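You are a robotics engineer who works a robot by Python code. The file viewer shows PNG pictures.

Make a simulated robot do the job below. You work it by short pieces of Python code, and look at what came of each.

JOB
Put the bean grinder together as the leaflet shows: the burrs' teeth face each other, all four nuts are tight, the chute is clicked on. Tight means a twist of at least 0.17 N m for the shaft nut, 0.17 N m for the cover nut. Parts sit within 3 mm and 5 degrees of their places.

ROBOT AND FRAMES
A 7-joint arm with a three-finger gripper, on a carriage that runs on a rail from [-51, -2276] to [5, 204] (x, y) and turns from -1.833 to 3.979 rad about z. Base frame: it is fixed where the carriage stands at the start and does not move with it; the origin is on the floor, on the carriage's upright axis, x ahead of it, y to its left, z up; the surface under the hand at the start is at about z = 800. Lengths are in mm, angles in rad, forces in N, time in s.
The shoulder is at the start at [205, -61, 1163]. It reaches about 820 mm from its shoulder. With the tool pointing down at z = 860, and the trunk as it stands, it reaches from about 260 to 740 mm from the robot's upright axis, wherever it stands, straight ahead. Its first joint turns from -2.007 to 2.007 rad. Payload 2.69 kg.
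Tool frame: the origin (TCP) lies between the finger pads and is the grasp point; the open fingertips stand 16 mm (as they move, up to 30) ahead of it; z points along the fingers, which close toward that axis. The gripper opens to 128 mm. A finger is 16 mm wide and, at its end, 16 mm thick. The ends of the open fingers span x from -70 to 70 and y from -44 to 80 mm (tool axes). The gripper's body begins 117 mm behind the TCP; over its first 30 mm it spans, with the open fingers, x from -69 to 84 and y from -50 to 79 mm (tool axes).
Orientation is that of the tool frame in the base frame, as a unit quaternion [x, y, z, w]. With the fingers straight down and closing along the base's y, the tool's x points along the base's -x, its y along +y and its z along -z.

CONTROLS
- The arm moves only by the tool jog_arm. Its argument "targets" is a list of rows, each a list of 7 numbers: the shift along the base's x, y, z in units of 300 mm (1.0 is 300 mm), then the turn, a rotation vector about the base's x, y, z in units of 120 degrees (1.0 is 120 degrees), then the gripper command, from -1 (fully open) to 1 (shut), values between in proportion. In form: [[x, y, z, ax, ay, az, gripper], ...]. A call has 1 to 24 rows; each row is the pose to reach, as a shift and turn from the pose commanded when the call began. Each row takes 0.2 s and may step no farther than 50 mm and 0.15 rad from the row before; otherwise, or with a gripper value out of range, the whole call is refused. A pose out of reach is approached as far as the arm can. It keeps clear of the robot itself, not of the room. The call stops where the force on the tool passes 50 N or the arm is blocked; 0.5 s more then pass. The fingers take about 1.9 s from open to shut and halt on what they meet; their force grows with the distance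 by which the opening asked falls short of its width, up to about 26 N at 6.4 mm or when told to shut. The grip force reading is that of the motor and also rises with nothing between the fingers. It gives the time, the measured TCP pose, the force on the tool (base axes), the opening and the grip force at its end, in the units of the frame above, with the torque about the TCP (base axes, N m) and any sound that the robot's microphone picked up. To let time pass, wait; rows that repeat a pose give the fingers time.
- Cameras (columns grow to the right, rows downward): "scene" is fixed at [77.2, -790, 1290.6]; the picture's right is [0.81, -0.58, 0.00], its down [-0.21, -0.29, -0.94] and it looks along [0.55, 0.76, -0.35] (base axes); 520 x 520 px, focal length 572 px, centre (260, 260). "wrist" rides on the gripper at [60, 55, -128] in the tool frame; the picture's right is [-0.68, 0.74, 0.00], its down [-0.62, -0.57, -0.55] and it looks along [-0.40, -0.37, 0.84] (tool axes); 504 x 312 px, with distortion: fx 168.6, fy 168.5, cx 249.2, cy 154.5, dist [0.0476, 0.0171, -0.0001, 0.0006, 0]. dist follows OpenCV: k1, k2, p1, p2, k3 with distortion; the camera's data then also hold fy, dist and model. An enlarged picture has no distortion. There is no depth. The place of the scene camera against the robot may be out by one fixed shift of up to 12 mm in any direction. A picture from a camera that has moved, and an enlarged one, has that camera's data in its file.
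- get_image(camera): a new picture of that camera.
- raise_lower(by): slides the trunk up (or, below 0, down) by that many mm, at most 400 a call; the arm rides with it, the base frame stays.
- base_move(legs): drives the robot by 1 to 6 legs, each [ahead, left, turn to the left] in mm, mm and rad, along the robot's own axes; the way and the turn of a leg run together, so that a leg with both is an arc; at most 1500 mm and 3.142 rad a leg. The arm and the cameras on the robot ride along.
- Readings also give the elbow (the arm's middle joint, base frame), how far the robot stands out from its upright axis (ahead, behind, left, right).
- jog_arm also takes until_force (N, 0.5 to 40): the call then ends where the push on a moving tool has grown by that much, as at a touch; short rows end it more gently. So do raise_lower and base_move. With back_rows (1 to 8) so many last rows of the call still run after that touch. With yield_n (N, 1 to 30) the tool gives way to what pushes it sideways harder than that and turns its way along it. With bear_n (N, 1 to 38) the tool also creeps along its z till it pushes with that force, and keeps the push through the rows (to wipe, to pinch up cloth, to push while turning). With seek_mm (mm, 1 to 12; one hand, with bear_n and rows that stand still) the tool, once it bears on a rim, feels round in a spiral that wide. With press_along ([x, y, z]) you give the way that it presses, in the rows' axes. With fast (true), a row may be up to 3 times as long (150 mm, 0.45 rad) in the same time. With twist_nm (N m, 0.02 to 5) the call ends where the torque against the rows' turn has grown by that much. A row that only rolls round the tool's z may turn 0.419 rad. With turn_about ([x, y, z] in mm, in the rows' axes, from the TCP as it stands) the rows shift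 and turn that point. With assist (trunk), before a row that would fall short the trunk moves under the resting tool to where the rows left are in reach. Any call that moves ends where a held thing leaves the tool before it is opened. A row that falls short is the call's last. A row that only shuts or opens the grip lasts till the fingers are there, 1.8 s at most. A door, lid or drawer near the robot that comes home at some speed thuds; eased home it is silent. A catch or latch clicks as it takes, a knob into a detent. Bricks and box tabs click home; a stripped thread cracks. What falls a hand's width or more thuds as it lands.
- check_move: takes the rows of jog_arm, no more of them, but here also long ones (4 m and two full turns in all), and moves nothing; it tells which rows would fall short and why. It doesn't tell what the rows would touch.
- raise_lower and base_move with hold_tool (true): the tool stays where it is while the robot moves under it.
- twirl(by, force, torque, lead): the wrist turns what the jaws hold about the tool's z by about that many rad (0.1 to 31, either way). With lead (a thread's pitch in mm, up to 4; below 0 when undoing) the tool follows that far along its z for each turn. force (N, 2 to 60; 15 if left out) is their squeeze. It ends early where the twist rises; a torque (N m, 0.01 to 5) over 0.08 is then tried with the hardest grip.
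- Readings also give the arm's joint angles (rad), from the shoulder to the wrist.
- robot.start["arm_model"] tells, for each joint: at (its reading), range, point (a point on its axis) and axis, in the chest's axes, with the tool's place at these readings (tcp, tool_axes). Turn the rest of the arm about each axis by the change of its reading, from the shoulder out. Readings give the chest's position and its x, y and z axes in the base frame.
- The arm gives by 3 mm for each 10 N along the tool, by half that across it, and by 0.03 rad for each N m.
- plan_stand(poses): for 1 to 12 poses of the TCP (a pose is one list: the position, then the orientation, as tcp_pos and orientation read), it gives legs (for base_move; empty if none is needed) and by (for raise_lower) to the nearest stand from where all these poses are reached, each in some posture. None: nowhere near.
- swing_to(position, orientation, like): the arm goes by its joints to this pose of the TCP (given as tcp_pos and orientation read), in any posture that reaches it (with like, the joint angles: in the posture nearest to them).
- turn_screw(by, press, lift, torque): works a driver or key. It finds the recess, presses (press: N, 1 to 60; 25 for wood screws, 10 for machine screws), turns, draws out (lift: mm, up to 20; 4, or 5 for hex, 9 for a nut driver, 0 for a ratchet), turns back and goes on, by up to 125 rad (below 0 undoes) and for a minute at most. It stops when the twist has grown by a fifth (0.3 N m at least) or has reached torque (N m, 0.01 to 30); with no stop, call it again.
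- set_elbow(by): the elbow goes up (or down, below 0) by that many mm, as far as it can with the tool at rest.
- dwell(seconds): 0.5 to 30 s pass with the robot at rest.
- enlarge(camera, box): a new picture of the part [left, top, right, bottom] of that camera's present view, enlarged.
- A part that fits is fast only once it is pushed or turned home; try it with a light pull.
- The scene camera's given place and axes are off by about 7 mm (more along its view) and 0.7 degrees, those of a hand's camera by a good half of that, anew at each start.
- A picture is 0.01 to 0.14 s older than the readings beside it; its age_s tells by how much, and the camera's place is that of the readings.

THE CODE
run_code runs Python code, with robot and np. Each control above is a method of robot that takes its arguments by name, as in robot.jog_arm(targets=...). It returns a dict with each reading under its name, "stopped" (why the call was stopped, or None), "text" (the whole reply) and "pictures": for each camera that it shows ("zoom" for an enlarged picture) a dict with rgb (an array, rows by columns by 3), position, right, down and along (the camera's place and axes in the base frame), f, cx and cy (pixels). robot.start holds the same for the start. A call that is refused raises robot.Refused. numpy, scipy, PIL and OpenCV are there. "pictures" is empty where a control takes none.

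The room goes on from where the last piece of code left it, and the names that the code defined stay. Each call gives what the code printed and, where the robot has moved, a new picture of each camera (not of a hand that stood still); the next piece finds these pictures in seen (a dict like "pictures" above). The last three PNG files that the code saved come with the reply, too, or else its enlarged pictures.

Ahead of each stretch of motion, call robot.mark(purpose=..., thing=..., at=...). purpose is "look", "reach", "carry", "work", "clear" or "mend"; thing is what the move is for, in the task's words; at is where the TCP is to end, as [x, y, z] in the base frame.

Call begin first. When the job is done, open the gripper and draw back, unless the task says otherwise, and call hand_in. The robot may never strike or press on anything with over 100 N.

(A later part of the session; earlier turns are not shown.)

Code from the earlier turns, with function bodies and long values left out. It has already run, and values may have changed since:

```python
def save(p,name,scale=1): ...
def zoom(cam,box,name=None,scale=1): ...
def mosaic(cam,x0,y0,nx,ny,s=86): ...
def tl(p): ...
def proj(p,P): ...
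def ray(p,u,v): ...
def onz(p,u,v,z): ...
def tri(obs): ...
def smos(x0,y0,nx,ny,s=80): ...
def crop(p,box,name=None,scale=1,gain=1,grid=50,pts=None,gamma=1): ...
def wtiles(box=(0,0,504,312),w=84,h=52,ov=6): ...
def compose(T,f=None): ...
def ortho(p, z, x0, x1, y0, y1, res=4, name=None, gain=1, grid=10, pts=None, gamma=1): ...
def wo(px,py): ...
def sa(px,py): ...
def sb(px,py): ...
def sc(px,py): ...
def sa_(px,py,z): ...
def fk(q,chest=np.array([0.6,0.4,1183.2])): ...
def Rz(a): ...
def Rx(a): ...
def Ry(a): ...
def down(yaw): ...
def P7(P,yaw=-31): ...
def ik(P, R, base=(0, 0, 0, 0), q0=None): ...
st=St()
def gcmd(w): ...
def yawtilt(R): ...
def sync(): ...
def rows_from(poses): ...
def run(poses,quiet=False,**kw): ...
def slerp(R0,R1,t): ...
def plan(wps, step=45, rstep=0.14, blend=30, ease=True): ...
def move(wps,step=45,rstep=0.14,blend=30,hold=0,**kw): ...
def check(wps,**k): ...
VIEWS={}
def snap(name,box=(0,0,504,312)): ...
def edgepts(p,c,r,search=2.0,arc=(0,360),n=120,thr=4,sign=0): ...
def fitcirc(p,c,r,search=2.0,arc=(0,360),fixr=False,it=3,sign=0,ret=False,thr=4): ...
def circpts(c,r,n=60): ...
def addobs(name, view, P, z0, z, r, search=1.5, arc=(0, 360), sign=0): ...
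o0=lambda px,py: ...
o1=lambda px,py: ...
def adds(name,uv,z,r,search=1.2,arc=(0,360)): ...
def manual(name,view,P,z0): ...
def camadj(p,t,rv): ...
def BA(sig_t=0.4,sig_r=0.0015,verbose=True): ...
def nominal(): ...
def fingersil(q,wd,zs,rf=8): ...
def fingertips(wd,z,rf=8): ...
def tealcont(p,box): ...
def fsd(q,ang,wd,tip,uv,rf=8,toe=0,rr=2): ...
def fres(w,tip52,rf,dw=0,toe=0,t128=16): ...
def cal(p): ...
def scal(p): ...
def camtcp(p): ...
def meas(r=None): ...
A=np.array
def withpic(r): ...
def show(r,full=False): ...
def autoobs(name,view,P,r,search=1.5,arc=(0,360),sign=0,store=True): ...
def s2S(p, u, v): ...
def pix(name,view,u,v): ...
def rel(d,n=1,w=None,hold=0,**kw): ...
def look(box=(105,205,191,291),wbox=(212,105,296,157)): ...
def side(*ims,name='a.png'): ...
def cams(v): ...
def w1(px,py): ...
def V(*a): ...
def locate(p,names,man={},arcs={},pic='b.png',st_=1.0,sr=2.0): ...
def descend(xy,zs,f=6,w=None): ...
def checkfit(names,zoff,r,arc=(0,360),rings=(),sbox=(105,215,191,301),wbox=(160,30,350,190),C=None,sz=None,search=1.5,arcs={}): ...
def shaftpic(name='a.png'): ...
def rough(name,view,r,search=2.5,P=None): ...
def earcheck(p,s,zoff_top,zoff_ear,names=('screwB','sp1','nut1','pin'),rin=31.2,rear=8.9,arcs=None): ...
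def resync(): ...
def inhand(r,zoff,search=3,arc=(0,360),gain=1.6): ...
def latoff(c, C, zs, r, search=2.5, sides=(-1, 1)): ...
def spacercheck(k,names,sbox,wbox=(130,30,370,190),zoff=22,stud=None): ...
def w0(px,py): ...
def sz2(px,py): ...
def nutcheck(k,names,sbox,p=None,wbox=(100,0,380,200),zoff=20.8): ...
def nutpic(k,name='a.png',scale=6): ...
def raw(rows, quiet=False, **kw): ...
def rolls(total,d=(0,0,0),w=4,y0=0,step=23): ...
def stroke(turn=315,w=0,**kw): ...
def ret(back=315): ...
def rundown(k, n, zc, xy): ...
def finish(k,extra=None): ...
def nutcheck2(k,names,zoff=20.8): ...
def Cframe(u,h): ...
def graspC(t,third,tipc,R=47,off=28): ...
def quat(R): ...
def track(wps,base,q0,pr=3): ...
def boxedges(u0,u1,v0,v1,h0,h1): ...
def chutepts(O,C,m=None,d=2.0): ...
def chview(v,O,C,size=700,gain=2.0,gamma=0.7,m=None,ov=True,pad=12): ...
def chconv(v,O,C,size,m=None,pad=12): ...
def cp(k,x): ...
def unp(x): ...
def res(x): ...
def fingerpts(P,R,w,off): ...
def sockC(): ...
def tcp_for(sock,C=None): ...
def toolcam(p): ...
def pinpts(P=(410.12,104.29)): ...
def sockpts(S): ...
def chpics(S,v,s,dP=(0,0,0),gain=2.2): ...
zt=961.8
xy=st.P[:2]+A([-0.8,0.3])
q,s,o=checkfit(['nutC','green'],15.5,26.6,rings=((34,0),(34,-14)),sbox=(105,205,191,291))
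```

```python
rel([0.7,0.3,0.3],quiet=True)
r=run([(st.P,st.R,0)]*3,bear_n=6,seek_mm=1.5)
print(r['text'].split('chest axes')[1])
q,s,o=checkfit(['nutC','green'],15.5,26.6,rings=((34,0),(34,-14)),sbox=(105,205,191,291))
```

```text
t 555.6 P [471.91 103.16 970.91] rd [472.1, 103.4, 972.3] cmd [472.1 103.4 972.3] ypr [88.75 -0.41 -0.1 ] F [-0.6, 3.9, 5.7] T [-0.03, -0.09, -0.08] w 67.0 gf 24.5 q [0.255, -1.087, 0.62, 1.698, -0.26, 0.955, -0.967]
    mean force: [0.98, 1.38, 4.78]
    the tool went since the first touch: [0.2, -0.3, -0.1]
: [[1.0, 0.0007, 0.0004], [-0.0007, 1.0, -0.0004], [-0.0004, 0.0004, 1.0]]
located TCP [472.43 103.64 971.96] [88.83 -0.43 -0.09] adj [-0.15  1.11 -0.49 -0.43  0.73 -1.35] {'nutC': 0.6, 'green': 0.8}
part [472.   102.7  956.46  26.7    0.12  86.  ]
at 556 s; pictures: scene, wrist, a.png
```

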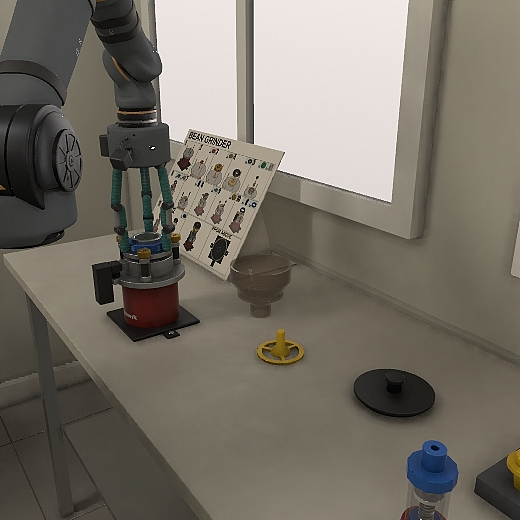

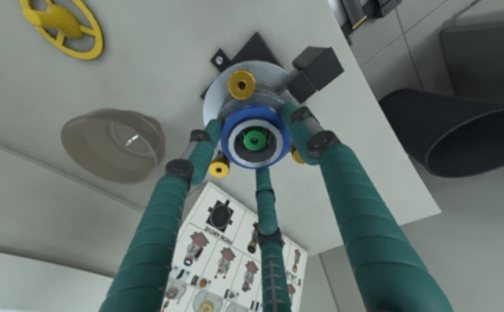

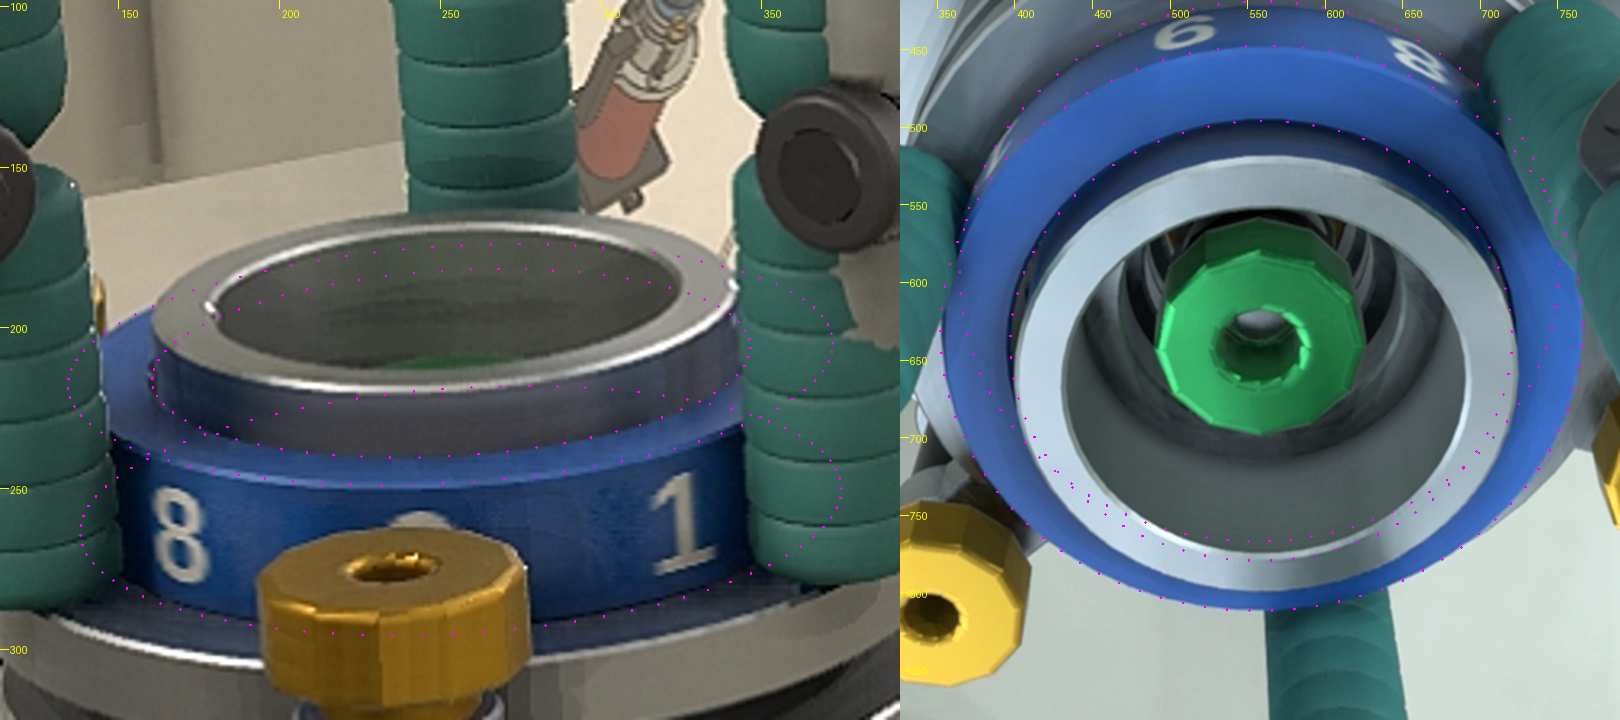

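```python
sH=scal(zoom('scene',[218,240,304,326]))
vH=snap('v28',(40,70,190,210));qH=cal(vH)
HC=A([654,8])
prof=[(55,895),(55,873),(40,848),(40,838),(19.5,822),(19.5,800)]
def hopts(c,prof,dz=0): return np.vstack([circpts([c[0],c[1],z+dz],r,int(20+r)) for r,z in prof])
a=crop(sH,[0,0,520,520],None,1.9,1.5,pts=proj(sH,hopts(HC,prof)))
b=crop(qH,[0,0,qH['rgb'].shape[1],qH['rgb'].shape[0]],None,1.1,1.4,pts=proj(qH,hopts(HC,prof)))
side(a,b)
```

```text
at 556 s; pictures: a.png
```

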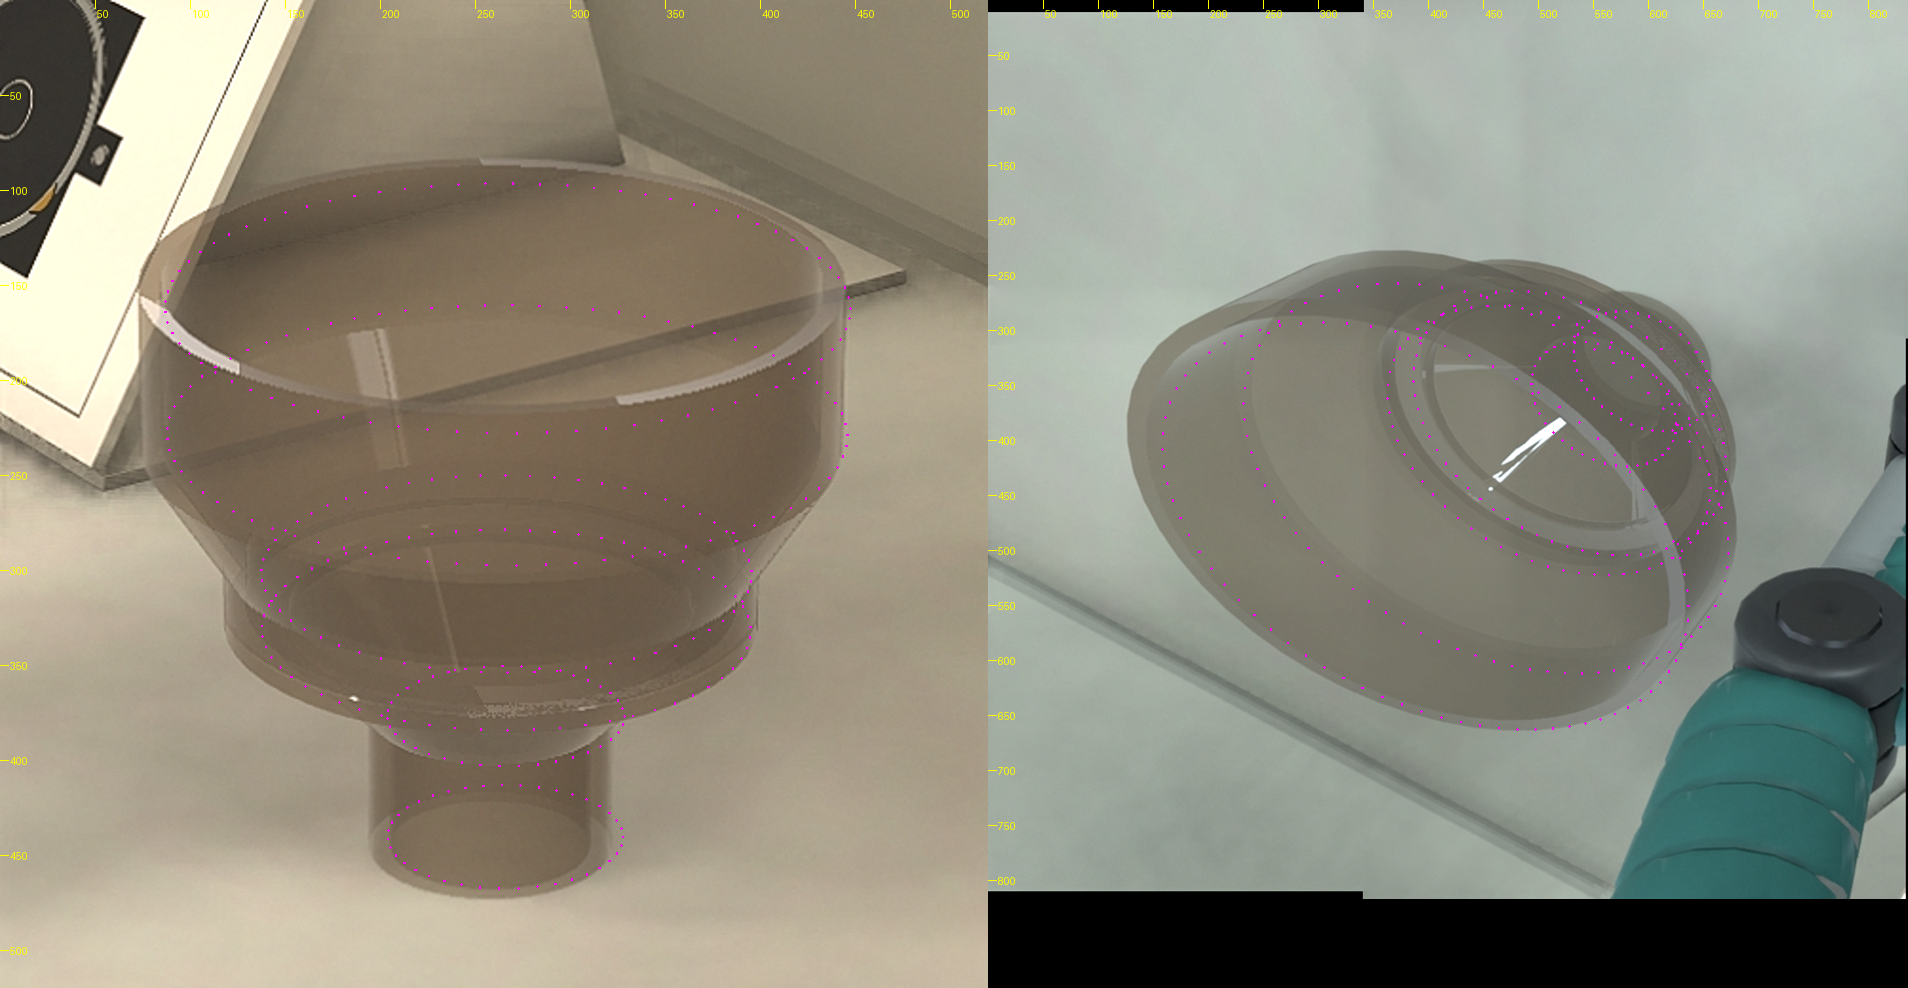

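```python
o=fitcirc(sH,[648.5,4,800],20,4,(170,350),thr=2);print('spout',o)
v17=cal(VIEWS['v17'])
for z in (897,899,901,903):
    print(z,fitcirc(sH,[648.5,4,z],56.5,4,(-20,130),thr=2),fitcirc(qH,[648.5,4,z],56.5,4,(-90,90),thr=2),fitcirc(v17,[648.5,4,z],56.5,4,(-150,30),thr=2))
HC=A([648.5,4]);prof=[(56.5,900),(56.5,872),(43.5,850),(43.5,838),(20,822),(20,800)]
a=crop(sH,[0,0,520,520],None,1.9,1.5,pts=proj(sH,hopts(HC,prof)))
b=crop(qH,[0,0,qH['rgb'].shape[1],qH['rgb'].shape[0]],None,1.1,1.4,pts=proj(qH,hopts(HC,prof)))
side(a,b)
crop(v17,[1750,0,2650,800],'b.png',1.3,1.4,pts=proj(v17,hopts(HC,prof)))
```

```text
spout [649.87   6.67 800.    19.87   0.08 120.  ]
897 [651.5    7.5  897.    57.96   0.5   62.  ] [652.27   4.65 897.    57.3    0.04 120.  ] [650.39   2.91 897.    57.32   0.04 120.  ]
899 [648.42   4.29 899.    58.79   0.58 119.  ] [649.97   5.01 899.    56.74   0.04 120.  ] [649.77   4.37 899.    56.77   0.04 120.  ]
901 [648.58   3.85 901.    57.42   0.2  117.  ] [647.66   5.37 901.    56.17   0.04 120.  ] [649.17   5.82 901.    56.2    0.04 120.  ]
903 [645.54  -0.3  903.    57.11   0.21 119.  ] [645.35   5.73 903.    55.61   0.04 120.  ] [648.57   7.28 903.    55.65   0.04 120.  ]
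at 556 s; pictures: a.png, b.png
```

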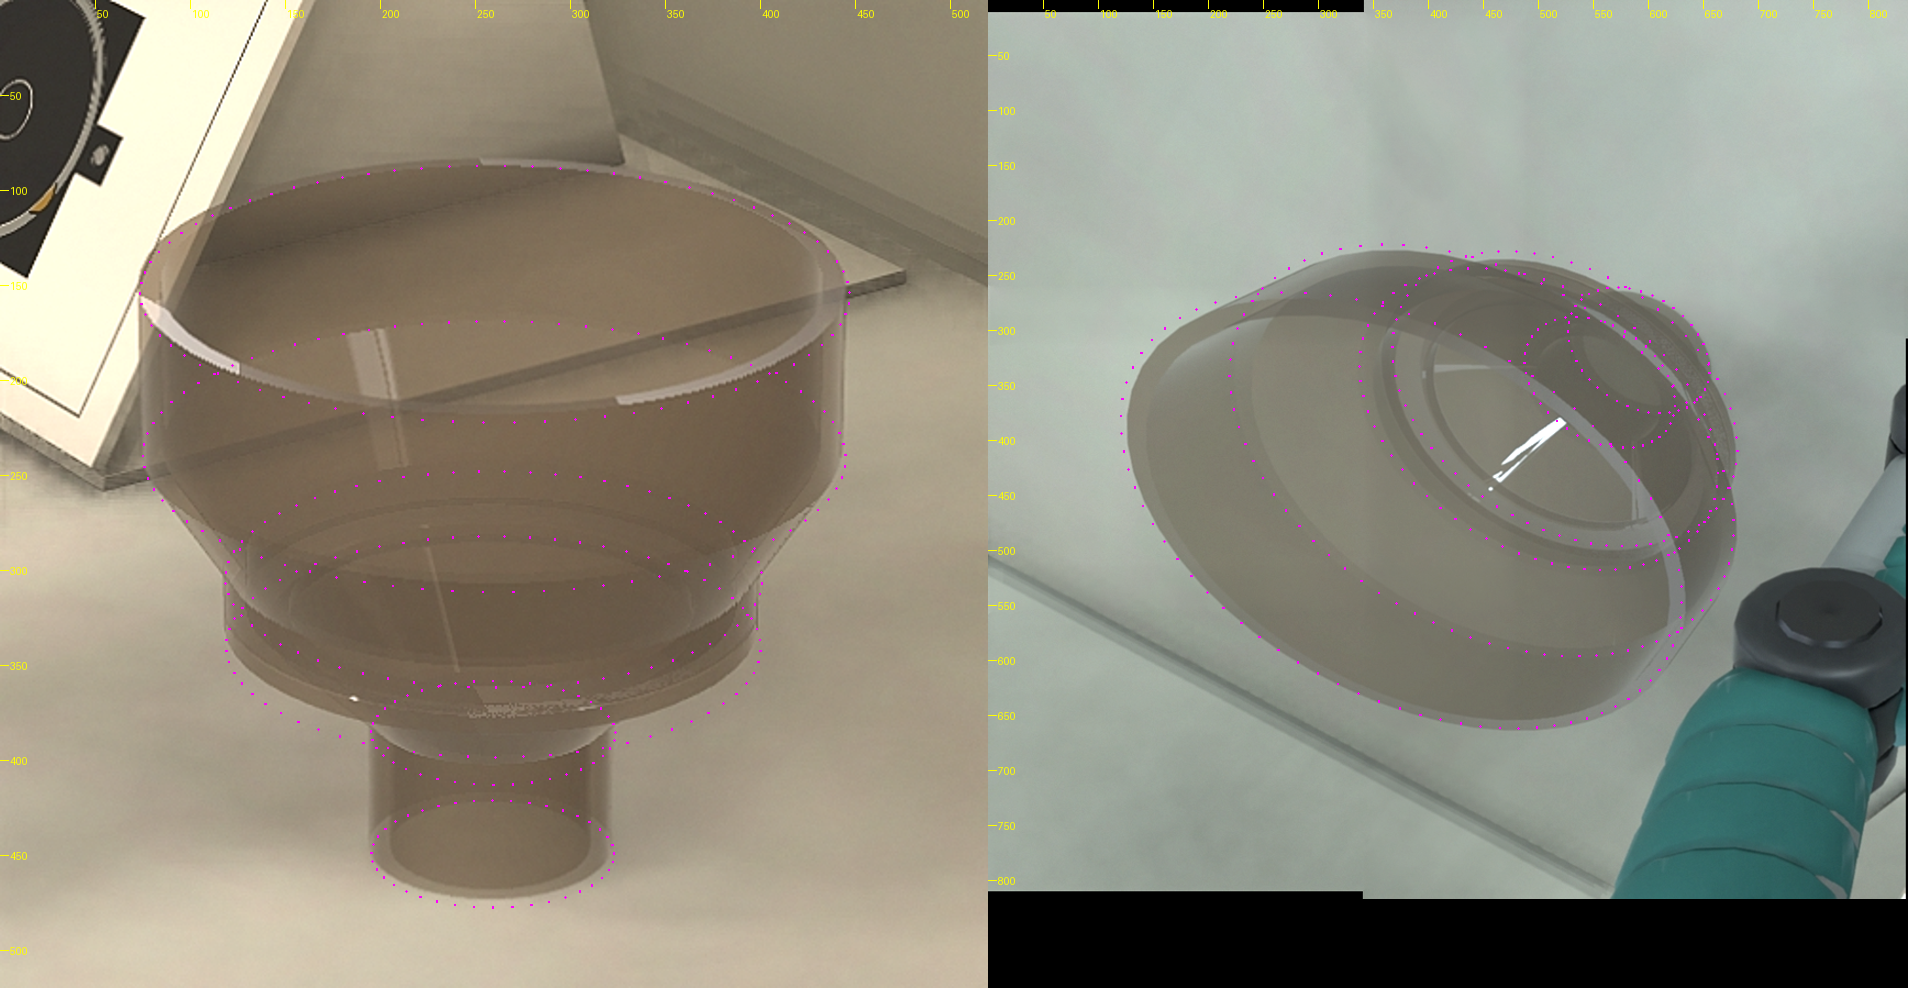

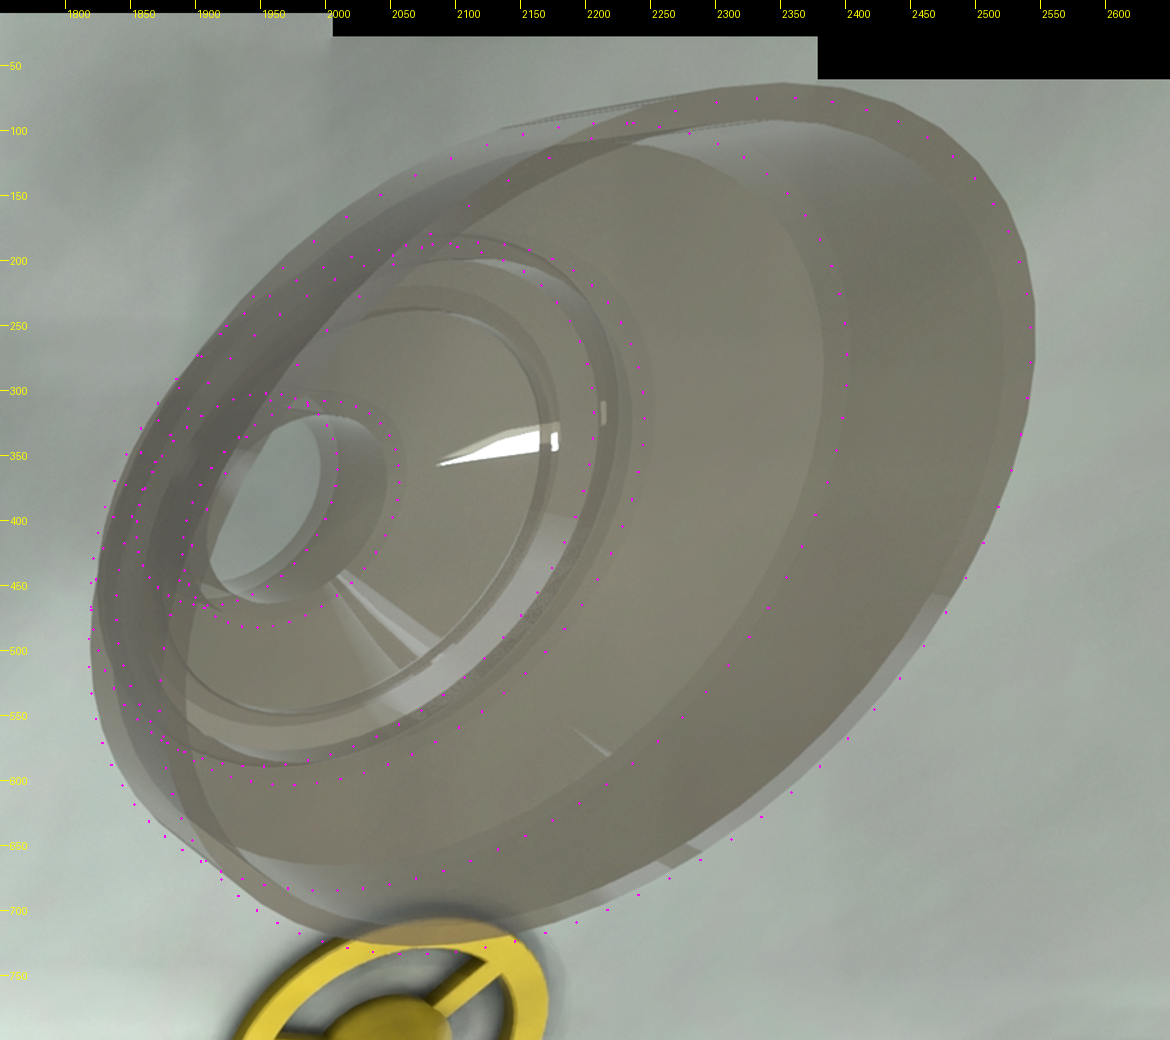

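```python
HC=A([649.7,5.6]);prof=[(56.6,900),(56.6,873),(43.3,851),(43.3,841),(20,824),(20,800)]
resync()
robot.mark(purpose='clear',thing='blue ring',at=[472,103,1005])
run([(st.P+V(0,0,0.8),st.R,77)],quiet=True)
move([(V(st.P[0],st.P[1],996),down(88.7),78)],step=25,quiet=True)
robot.mark(purpose='reach',thing='hopper',at=[650.2,6.1,895])
r=move([(V(485,96,1012),None,84),(V(635,14,985),None,126),(V(650.2,6.1,935),None,128)],blend=35)
v=cal(snap('v29',(130,40,380,240)))
o=fitcirc(v,[649.7,5.6,900],56.6,3,thr=2);print(o,o[:2]-v['P'][:2])
crop(v,[0,0,v['rgb'].shape[1],v['rgb'].shape[0]],'a.png',0.8,1.3,grid=200,pts=proj(v,hopts(o[:2],prof)))
s=scal(zoom('scene',[105,205,191,291]))
crop(s,[60,100,460,400],'b.png',2.5,1.4,pts=proj(s,np.vstack([circpts([472.1,102.9,956.6],34),circpts([472.1,102.9,942.6],34)])))
```

```text
t 559.4 P [650.13   6.02 933.15] rd [650.3, 5.1, 933.2] cmd [650.2   6.1 935. ] ypr [88.38  0.29  0.05] F [0.5, 0.0, -0.1] T [0.01, -0.01, -0.03] w 126.9 gf 0.2 q [0.178, -0.562, 0.977, 1.134, -0.332, 1.216, -1.496]
[650.09   7.1  900.    56.85   0.03 120.  ] [-0.04  1.08]
at 559 s; pictures: scene, wrist, a.png, b.png
```

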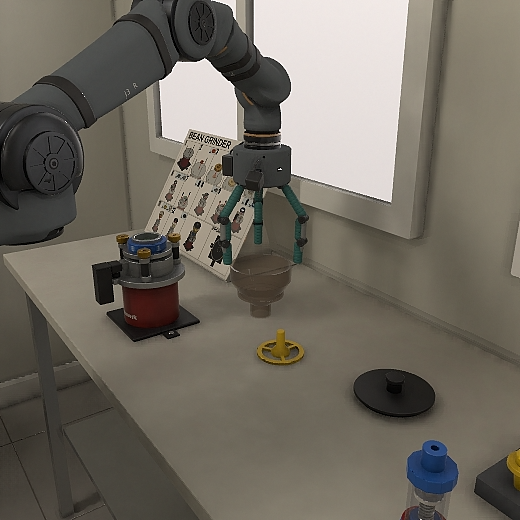

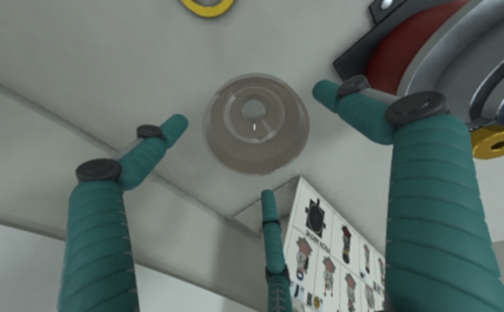

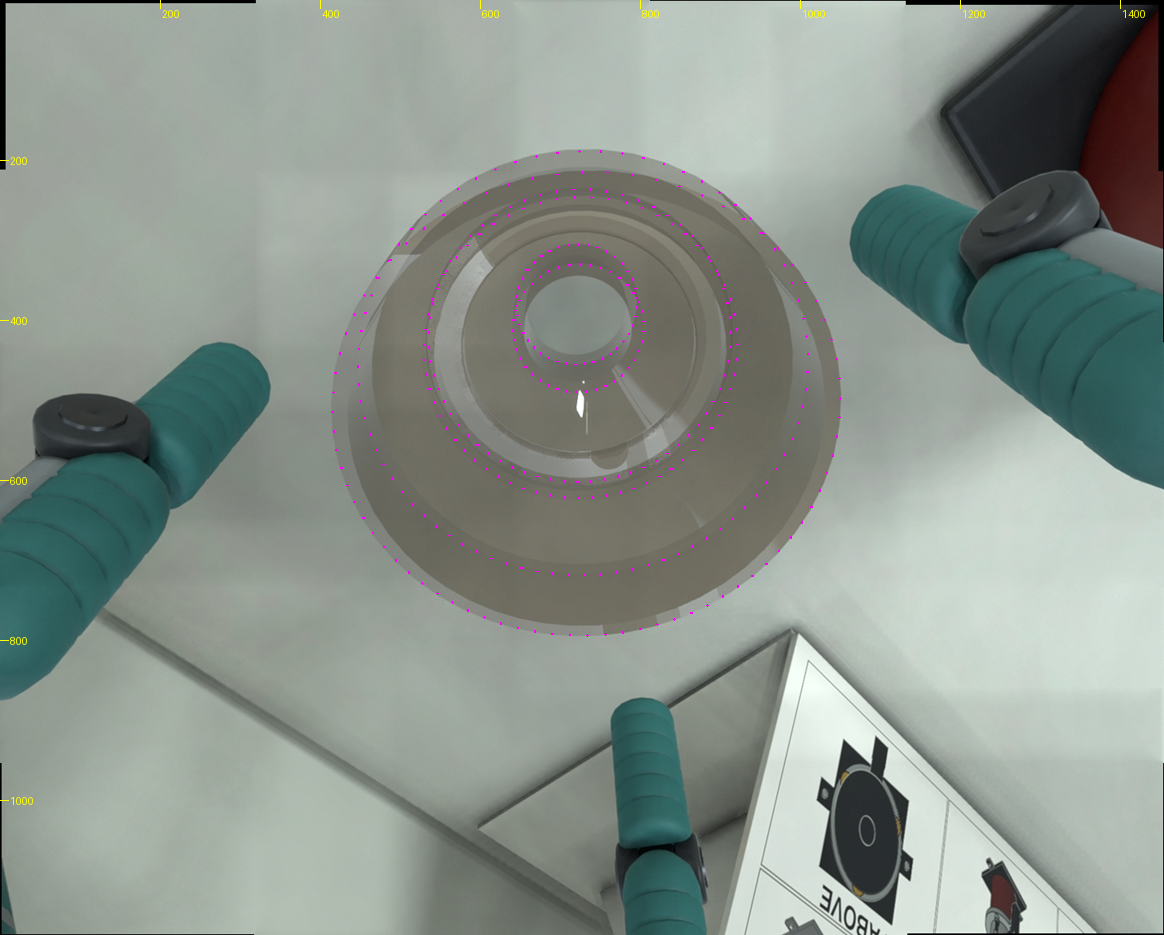

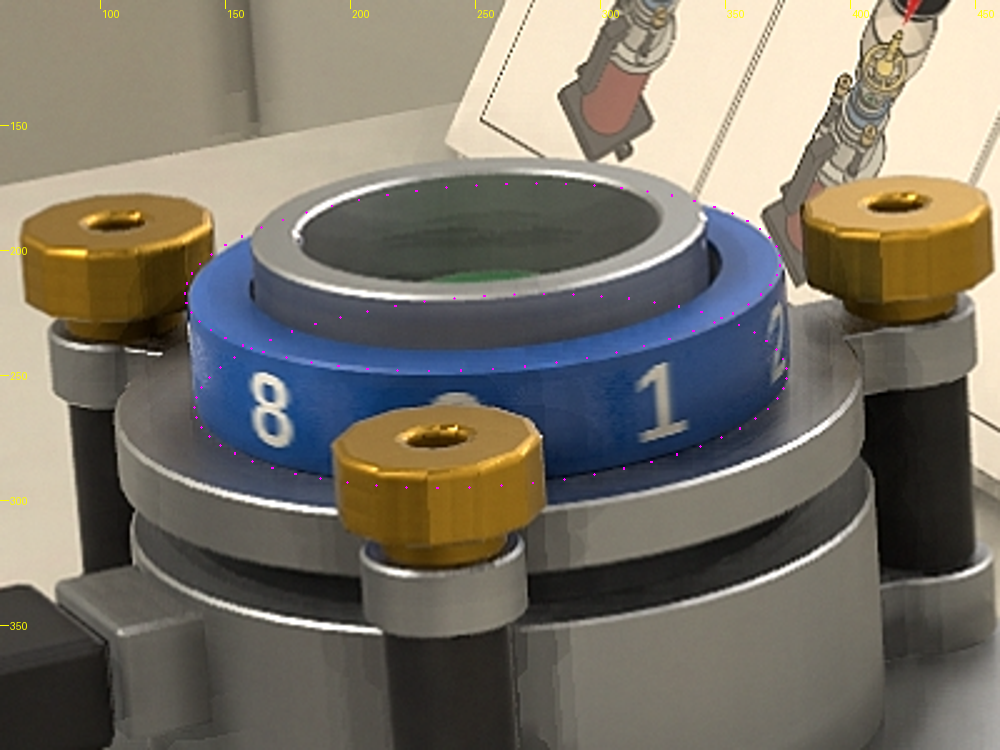

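```python
xy=[st.P[0]+0.3,st.P[1]+1.3]
r=descend(xy,[925,912,902,897],f=4,w=127)
if not r['stopped']:
    v=cal(snap('tmp',(150,50,360,230)));o=fitcirc(v,[649.7,5.6,900],56.6,3,thr=2);print(o,o[:2]-v['P'][:2])
    if np.linalg.norm(o[:2]-v['P'][:2])<2.5:
        r=run([(st.P,st.R,119),(st.P,st.R,114),(st.P,st.R,0)])
        v=snap('v30',(150,50,360,230));c=cal(v);o=fitcirc(c,[649.7,5.6,900],56.6,3,thr=2);print(o,o[:3]-v['P'])
        crop(c,[0,0,c['rgb'].shape[1],c['rgb'].shape[0]],'a.png',0.9,1.3,grid=200,pts=proj(c,hopts(o[:2],prof)))
        sH=scal(zoom('scene',[218,240,304,326]));crop(sH,[0,0,520,520],'b.png',1.7,1.5,pts=proj(sH,hopts(HC+A([0.2,1]),prof)))
```

```text
t 561.4 P [650.09   6.29 895.63] rd [650.2, 4.9, 894.4] cmd [650.5   7.4 897. ] ypr [88.35  0.28 -0.  ] F [0.2, 0.1, -0.6] T [-0.02, 0.01, 0.0] w 126.9 gf 0.1 q [0.183, -0.572, 1.052, 1.14, -0.3, 1.117, -1.459]
[648.99   6.2  900.    56.84   0.02 116.  ] [-1.1  -0.09]
t 562.8 P [650.07   6.27 896.01] rd [650.2, 4.9, 894.9] cmd [650.5   7.4 897. ] ypr [88.34  0.29 -0.  ] F [-0.6, -0.1, 0.1] T [0.0, -0.02, 0.0] w 112.5 gf 24.7 q [0.183, -0.571, 1.052, 1.138, -0.3, 1.121, -1.461]
    mean force: [-0.01, -0.12, 0.18]
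[649.26   6.15 900.    56.81   0.02 116.  ] [-0.81 -0.12  3.99]
at 563 s; pictures: scene, wrist, a.png, b.png
```

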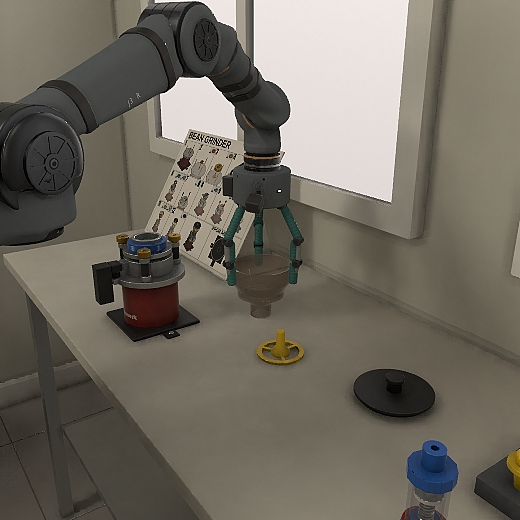

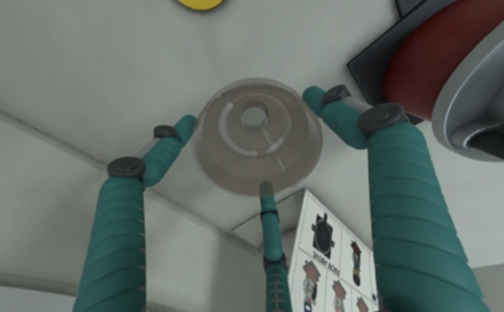

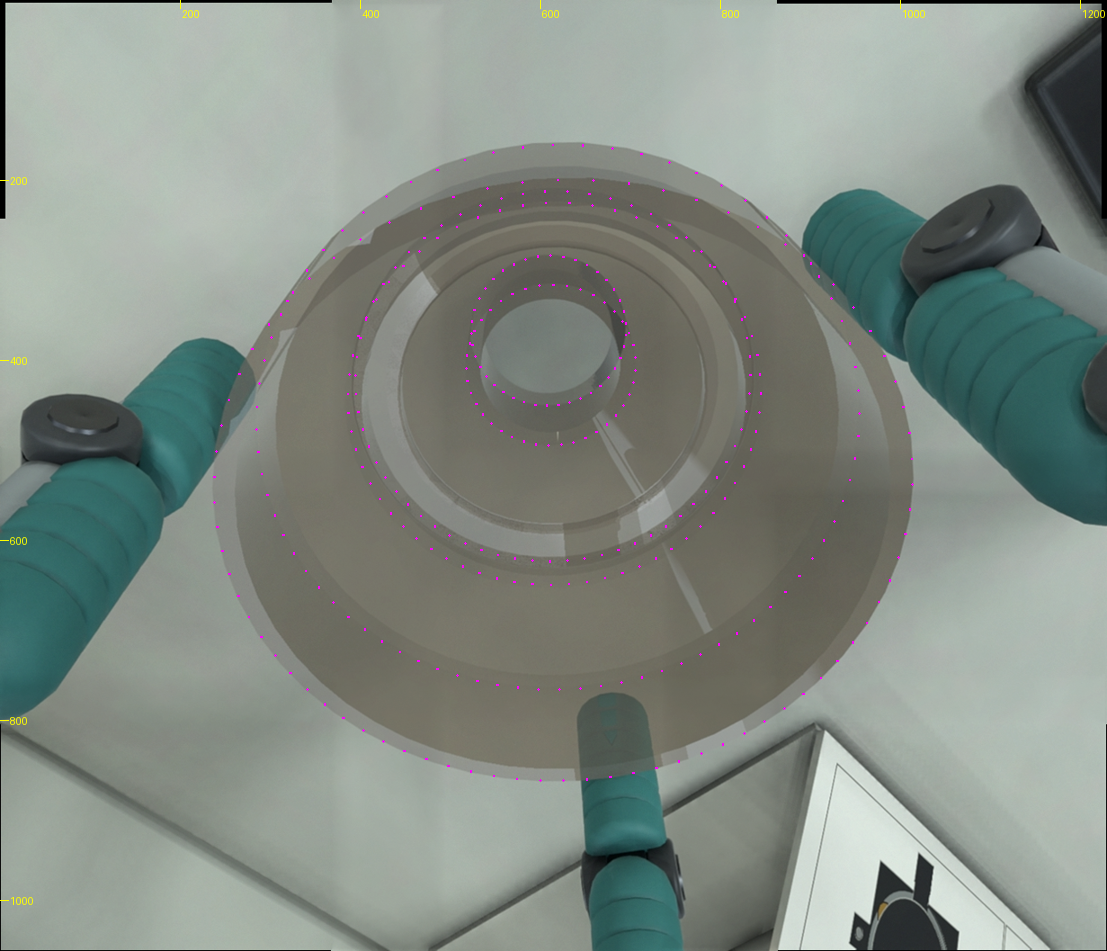

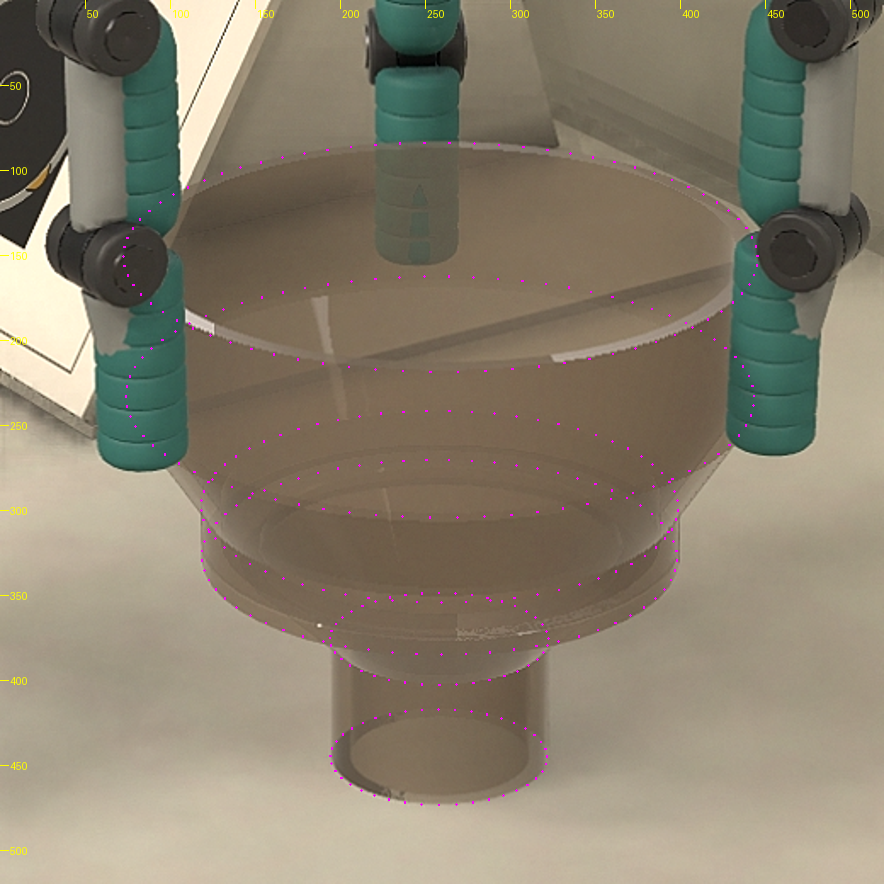

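```python
robot.mark(purpose='carry',thing='hopper',at=[472.7,103.2,1035])
r=move([(V(648,8,960),None,None),(V(560,55,1085),None,None),(V(472.7,103.0,1085),None,None),(V(472.7,103.0,1064),None,None)],blend=40,step=38)
v=snap('v31',(190,50,320,170));q=locate(v,['nutC','green'],pic=None)
s=scal(zoom('scene',[105,185,191,271]))
def hopcheck(q,s):
    Sb=q['P']+q['R']@Hs;print('spout',Sb)
    pts=np.vstack([circpts(Sb,20,60),circpts(Sb,17,50),circpts([472.1,103.2,961.7],20.9,30),circpts([472.1,103.2,961.7],26,30)])
    u,w_=proj(s,[472,103,968])[0];a=crop(s,[u-120,w_-100,u+120,w_+100],None,4,1.5,grid=20,pts=proj(s,pts))
    u,w_=proj(q,[472,103,962])[0];b=crop(q,[u-130,w_-130,u+130,w_+130],None,3.1,1.9,grid=20,pts=proj(q,pts))
    side(a,b)
Hs=VIEWS['v30']['R'].T@(A([649.26,6.15,800])-VIEWS['v30']['P']);print(Hs)
hopcheck(q,s)
```

```text
t 565.4 P [ 475.71  100.16 1060.97] rd [474.9, 100.9, 1060.7] cmd [ 472.7  103.  1064. ] ypr [88.3   0.25  0.01] F [0.0, -0.1, -1.1] T [-0.01, 0.02, 0.03] w 112.5 gf 24.8 q [0.15, -0.946, 0.44, 1.597, -0.361, 1.309, -1.115]
located TCP [ 474.8   100.59 1061.47] [88.35  0.28  0.04] adj [ 0.77  0.02 -0.6   0.07  1.18 -0.42] {'nutC': 0.5, 'green': 0.8}
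[ 0.12  0.33 96.02]
spout [473.99 100.54 965.46]
at 565 s; pictures: scene, wrist, a.png
```

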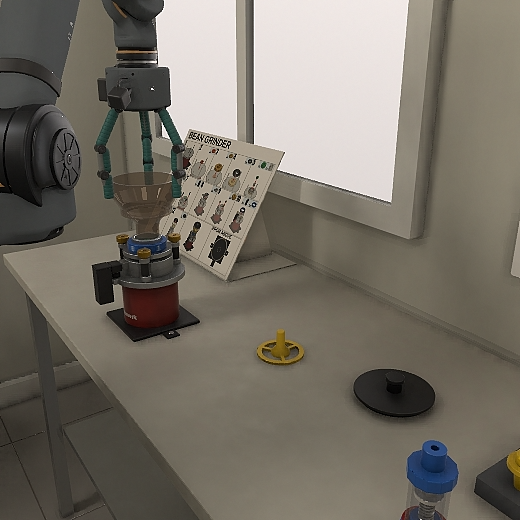

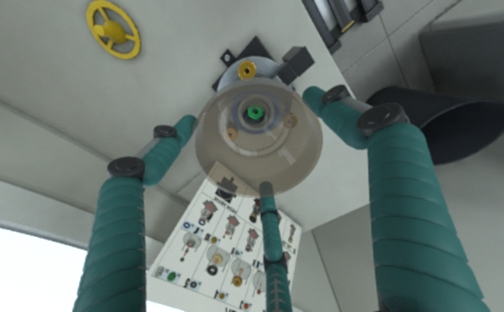

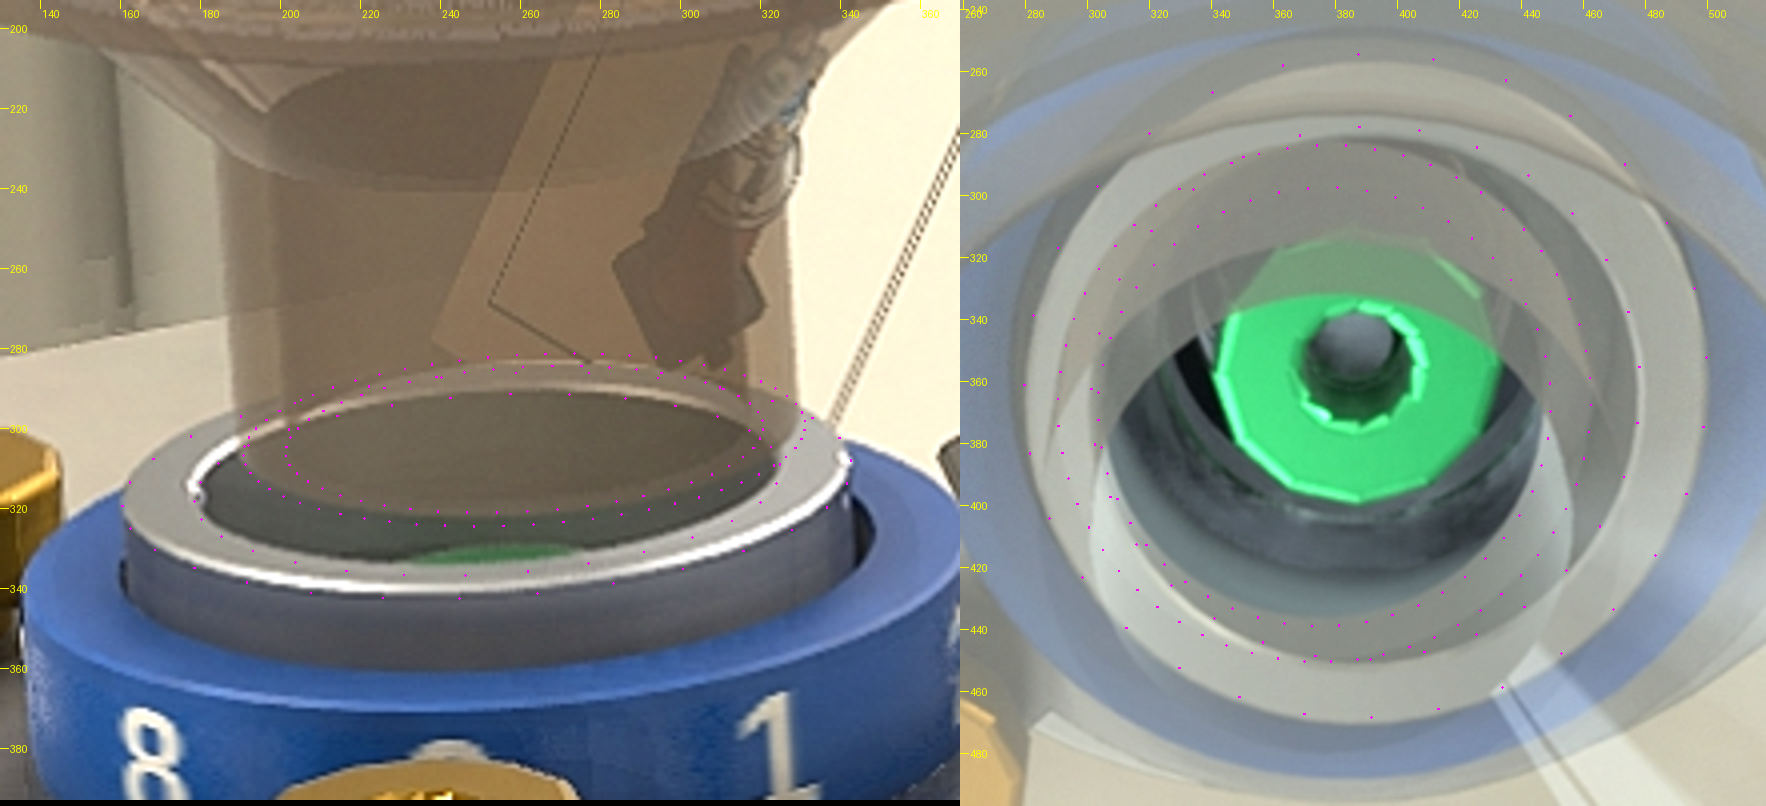

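```python
r=rel([-1.0,1.8,-0.5],n=2,hold=1)
v=snap('v32',(190,50,320,170));q=locate(v,['nutC','green'],pic=None)
s=scal(zoom('scene',[105,185,191,271]))
hopcheck(q,s)
```

```text
t 566.2 P [ 474.79  102.88 1061.26] rd [473.7, 103.8, 1060.6] cmd [ 471.7  104.8 1063.5] ypr [88.34  0.19  0.04] F [-0.5, 0.2, -1.8] T [0.0, -0.02, -0.02] w 112.5 gf 24.5 q [0.145, -0.946, 0.44, 1.593, -0.363, 1.311, -1.112]
located TCP [ 473.81  103.07 1061.86] [88.39  0.23  0.06] adj [ 0.68 -0.1  -0.81  0.21  1.01 -0.33] {'nutC': 0.4, 'green': 0.6}
spout [473.1  103.06 965.85]
at 566 s; pictures: scene, wrist, a.png
```

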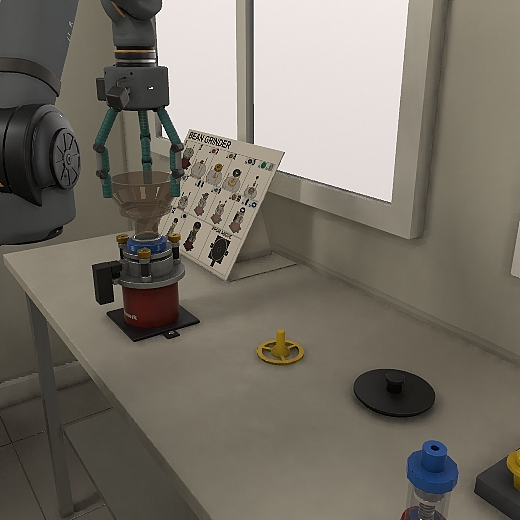

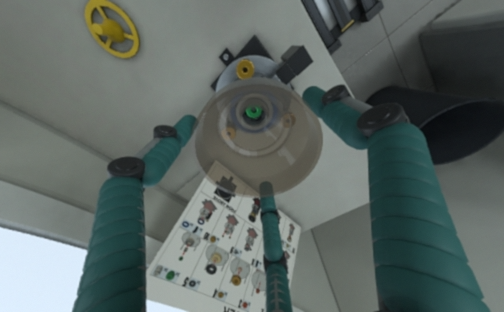

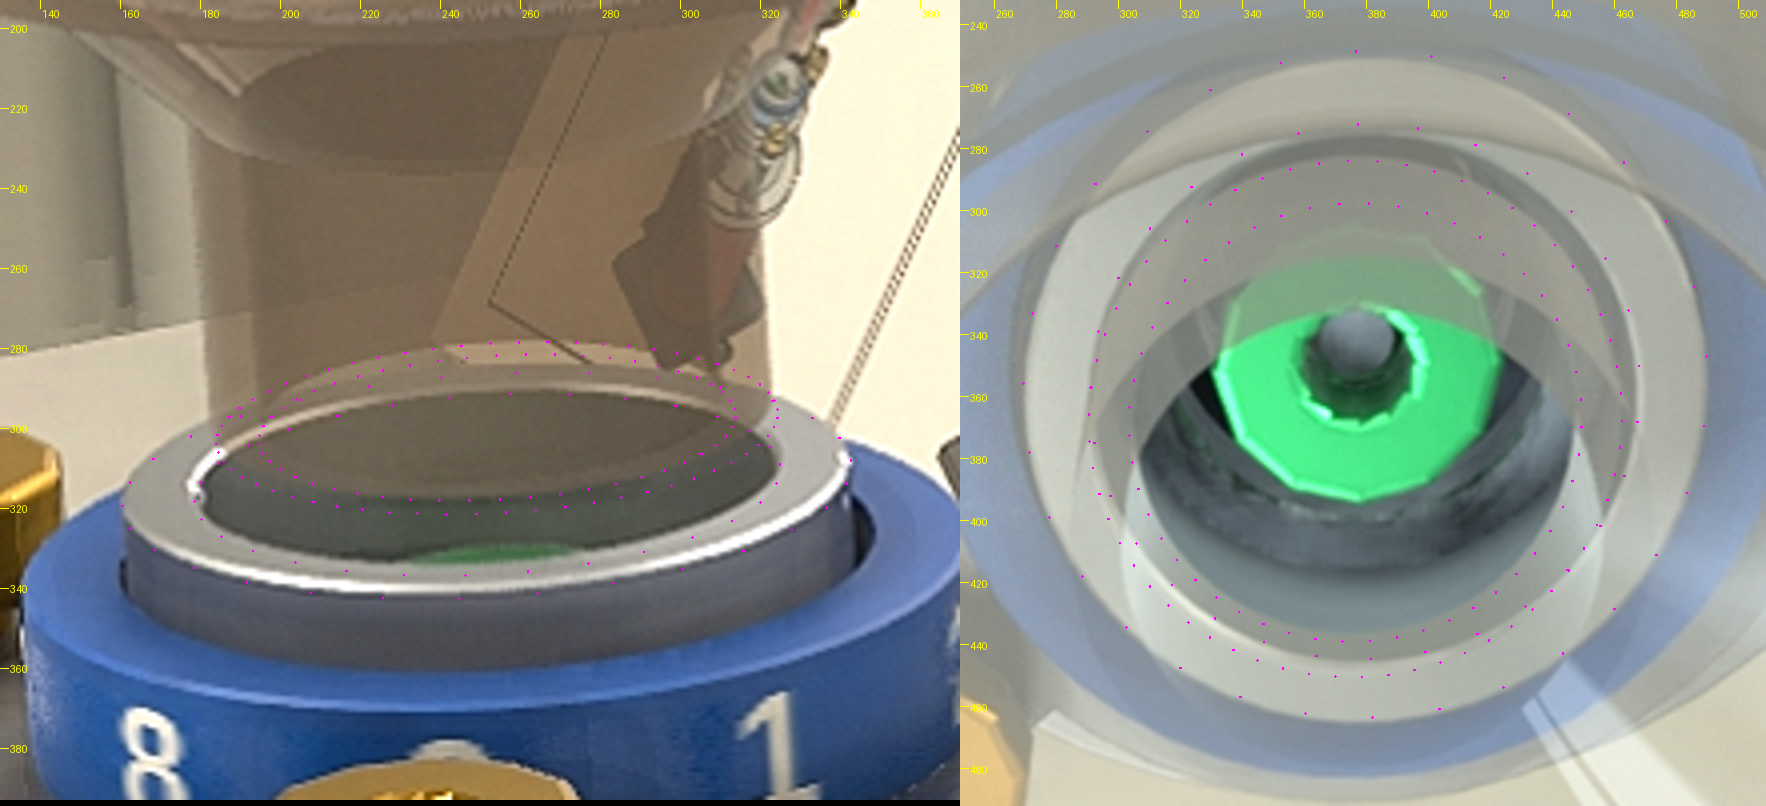

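```python
xy=st.P[:2]+A([-0.3,0.1])
r=descend(xy,[1061.5,1059.5,1057,1053,1048,1043,1039,1036,1034,1032],f=5)
v=snap('v33',(190,50,320,170));q=locate(v,['nutC','green'],pic=None)
s=scal(zoom('scene',[105,185,191,271]))
hopcheck(q,s)
```

```text
t 568.5 P [ 473.16  103.46 1037.9 ] rd [472.6, 103.6, 1036.0] cmd [ 471.4   104.9  1036.95] ypr [88.32  0.26  0.05] F [0.9, 0.0, 0.3] T [0.02, -0.03, 0.01] w 112.0 gf 24.2 q [0.164, -0.97, 0.478, 1.641, -0.326, 1.206, -1.068]
    stopped in row 9: the force on the tool changed by as much as was asked; the commanded pose now lies on the row's line, as far along as the tool got
located TCP [ 472.77  103.51 1037.92] [88.37  0.27  0.05] adj [ 0.21 -0.15 -0.15  0.2   0.67 -0.65] {'nutC': 0.4, 'green': 0.6}
spout [471.98 103.47 941.91]
at 569 s; pictures: scene, wrist, a.png
```

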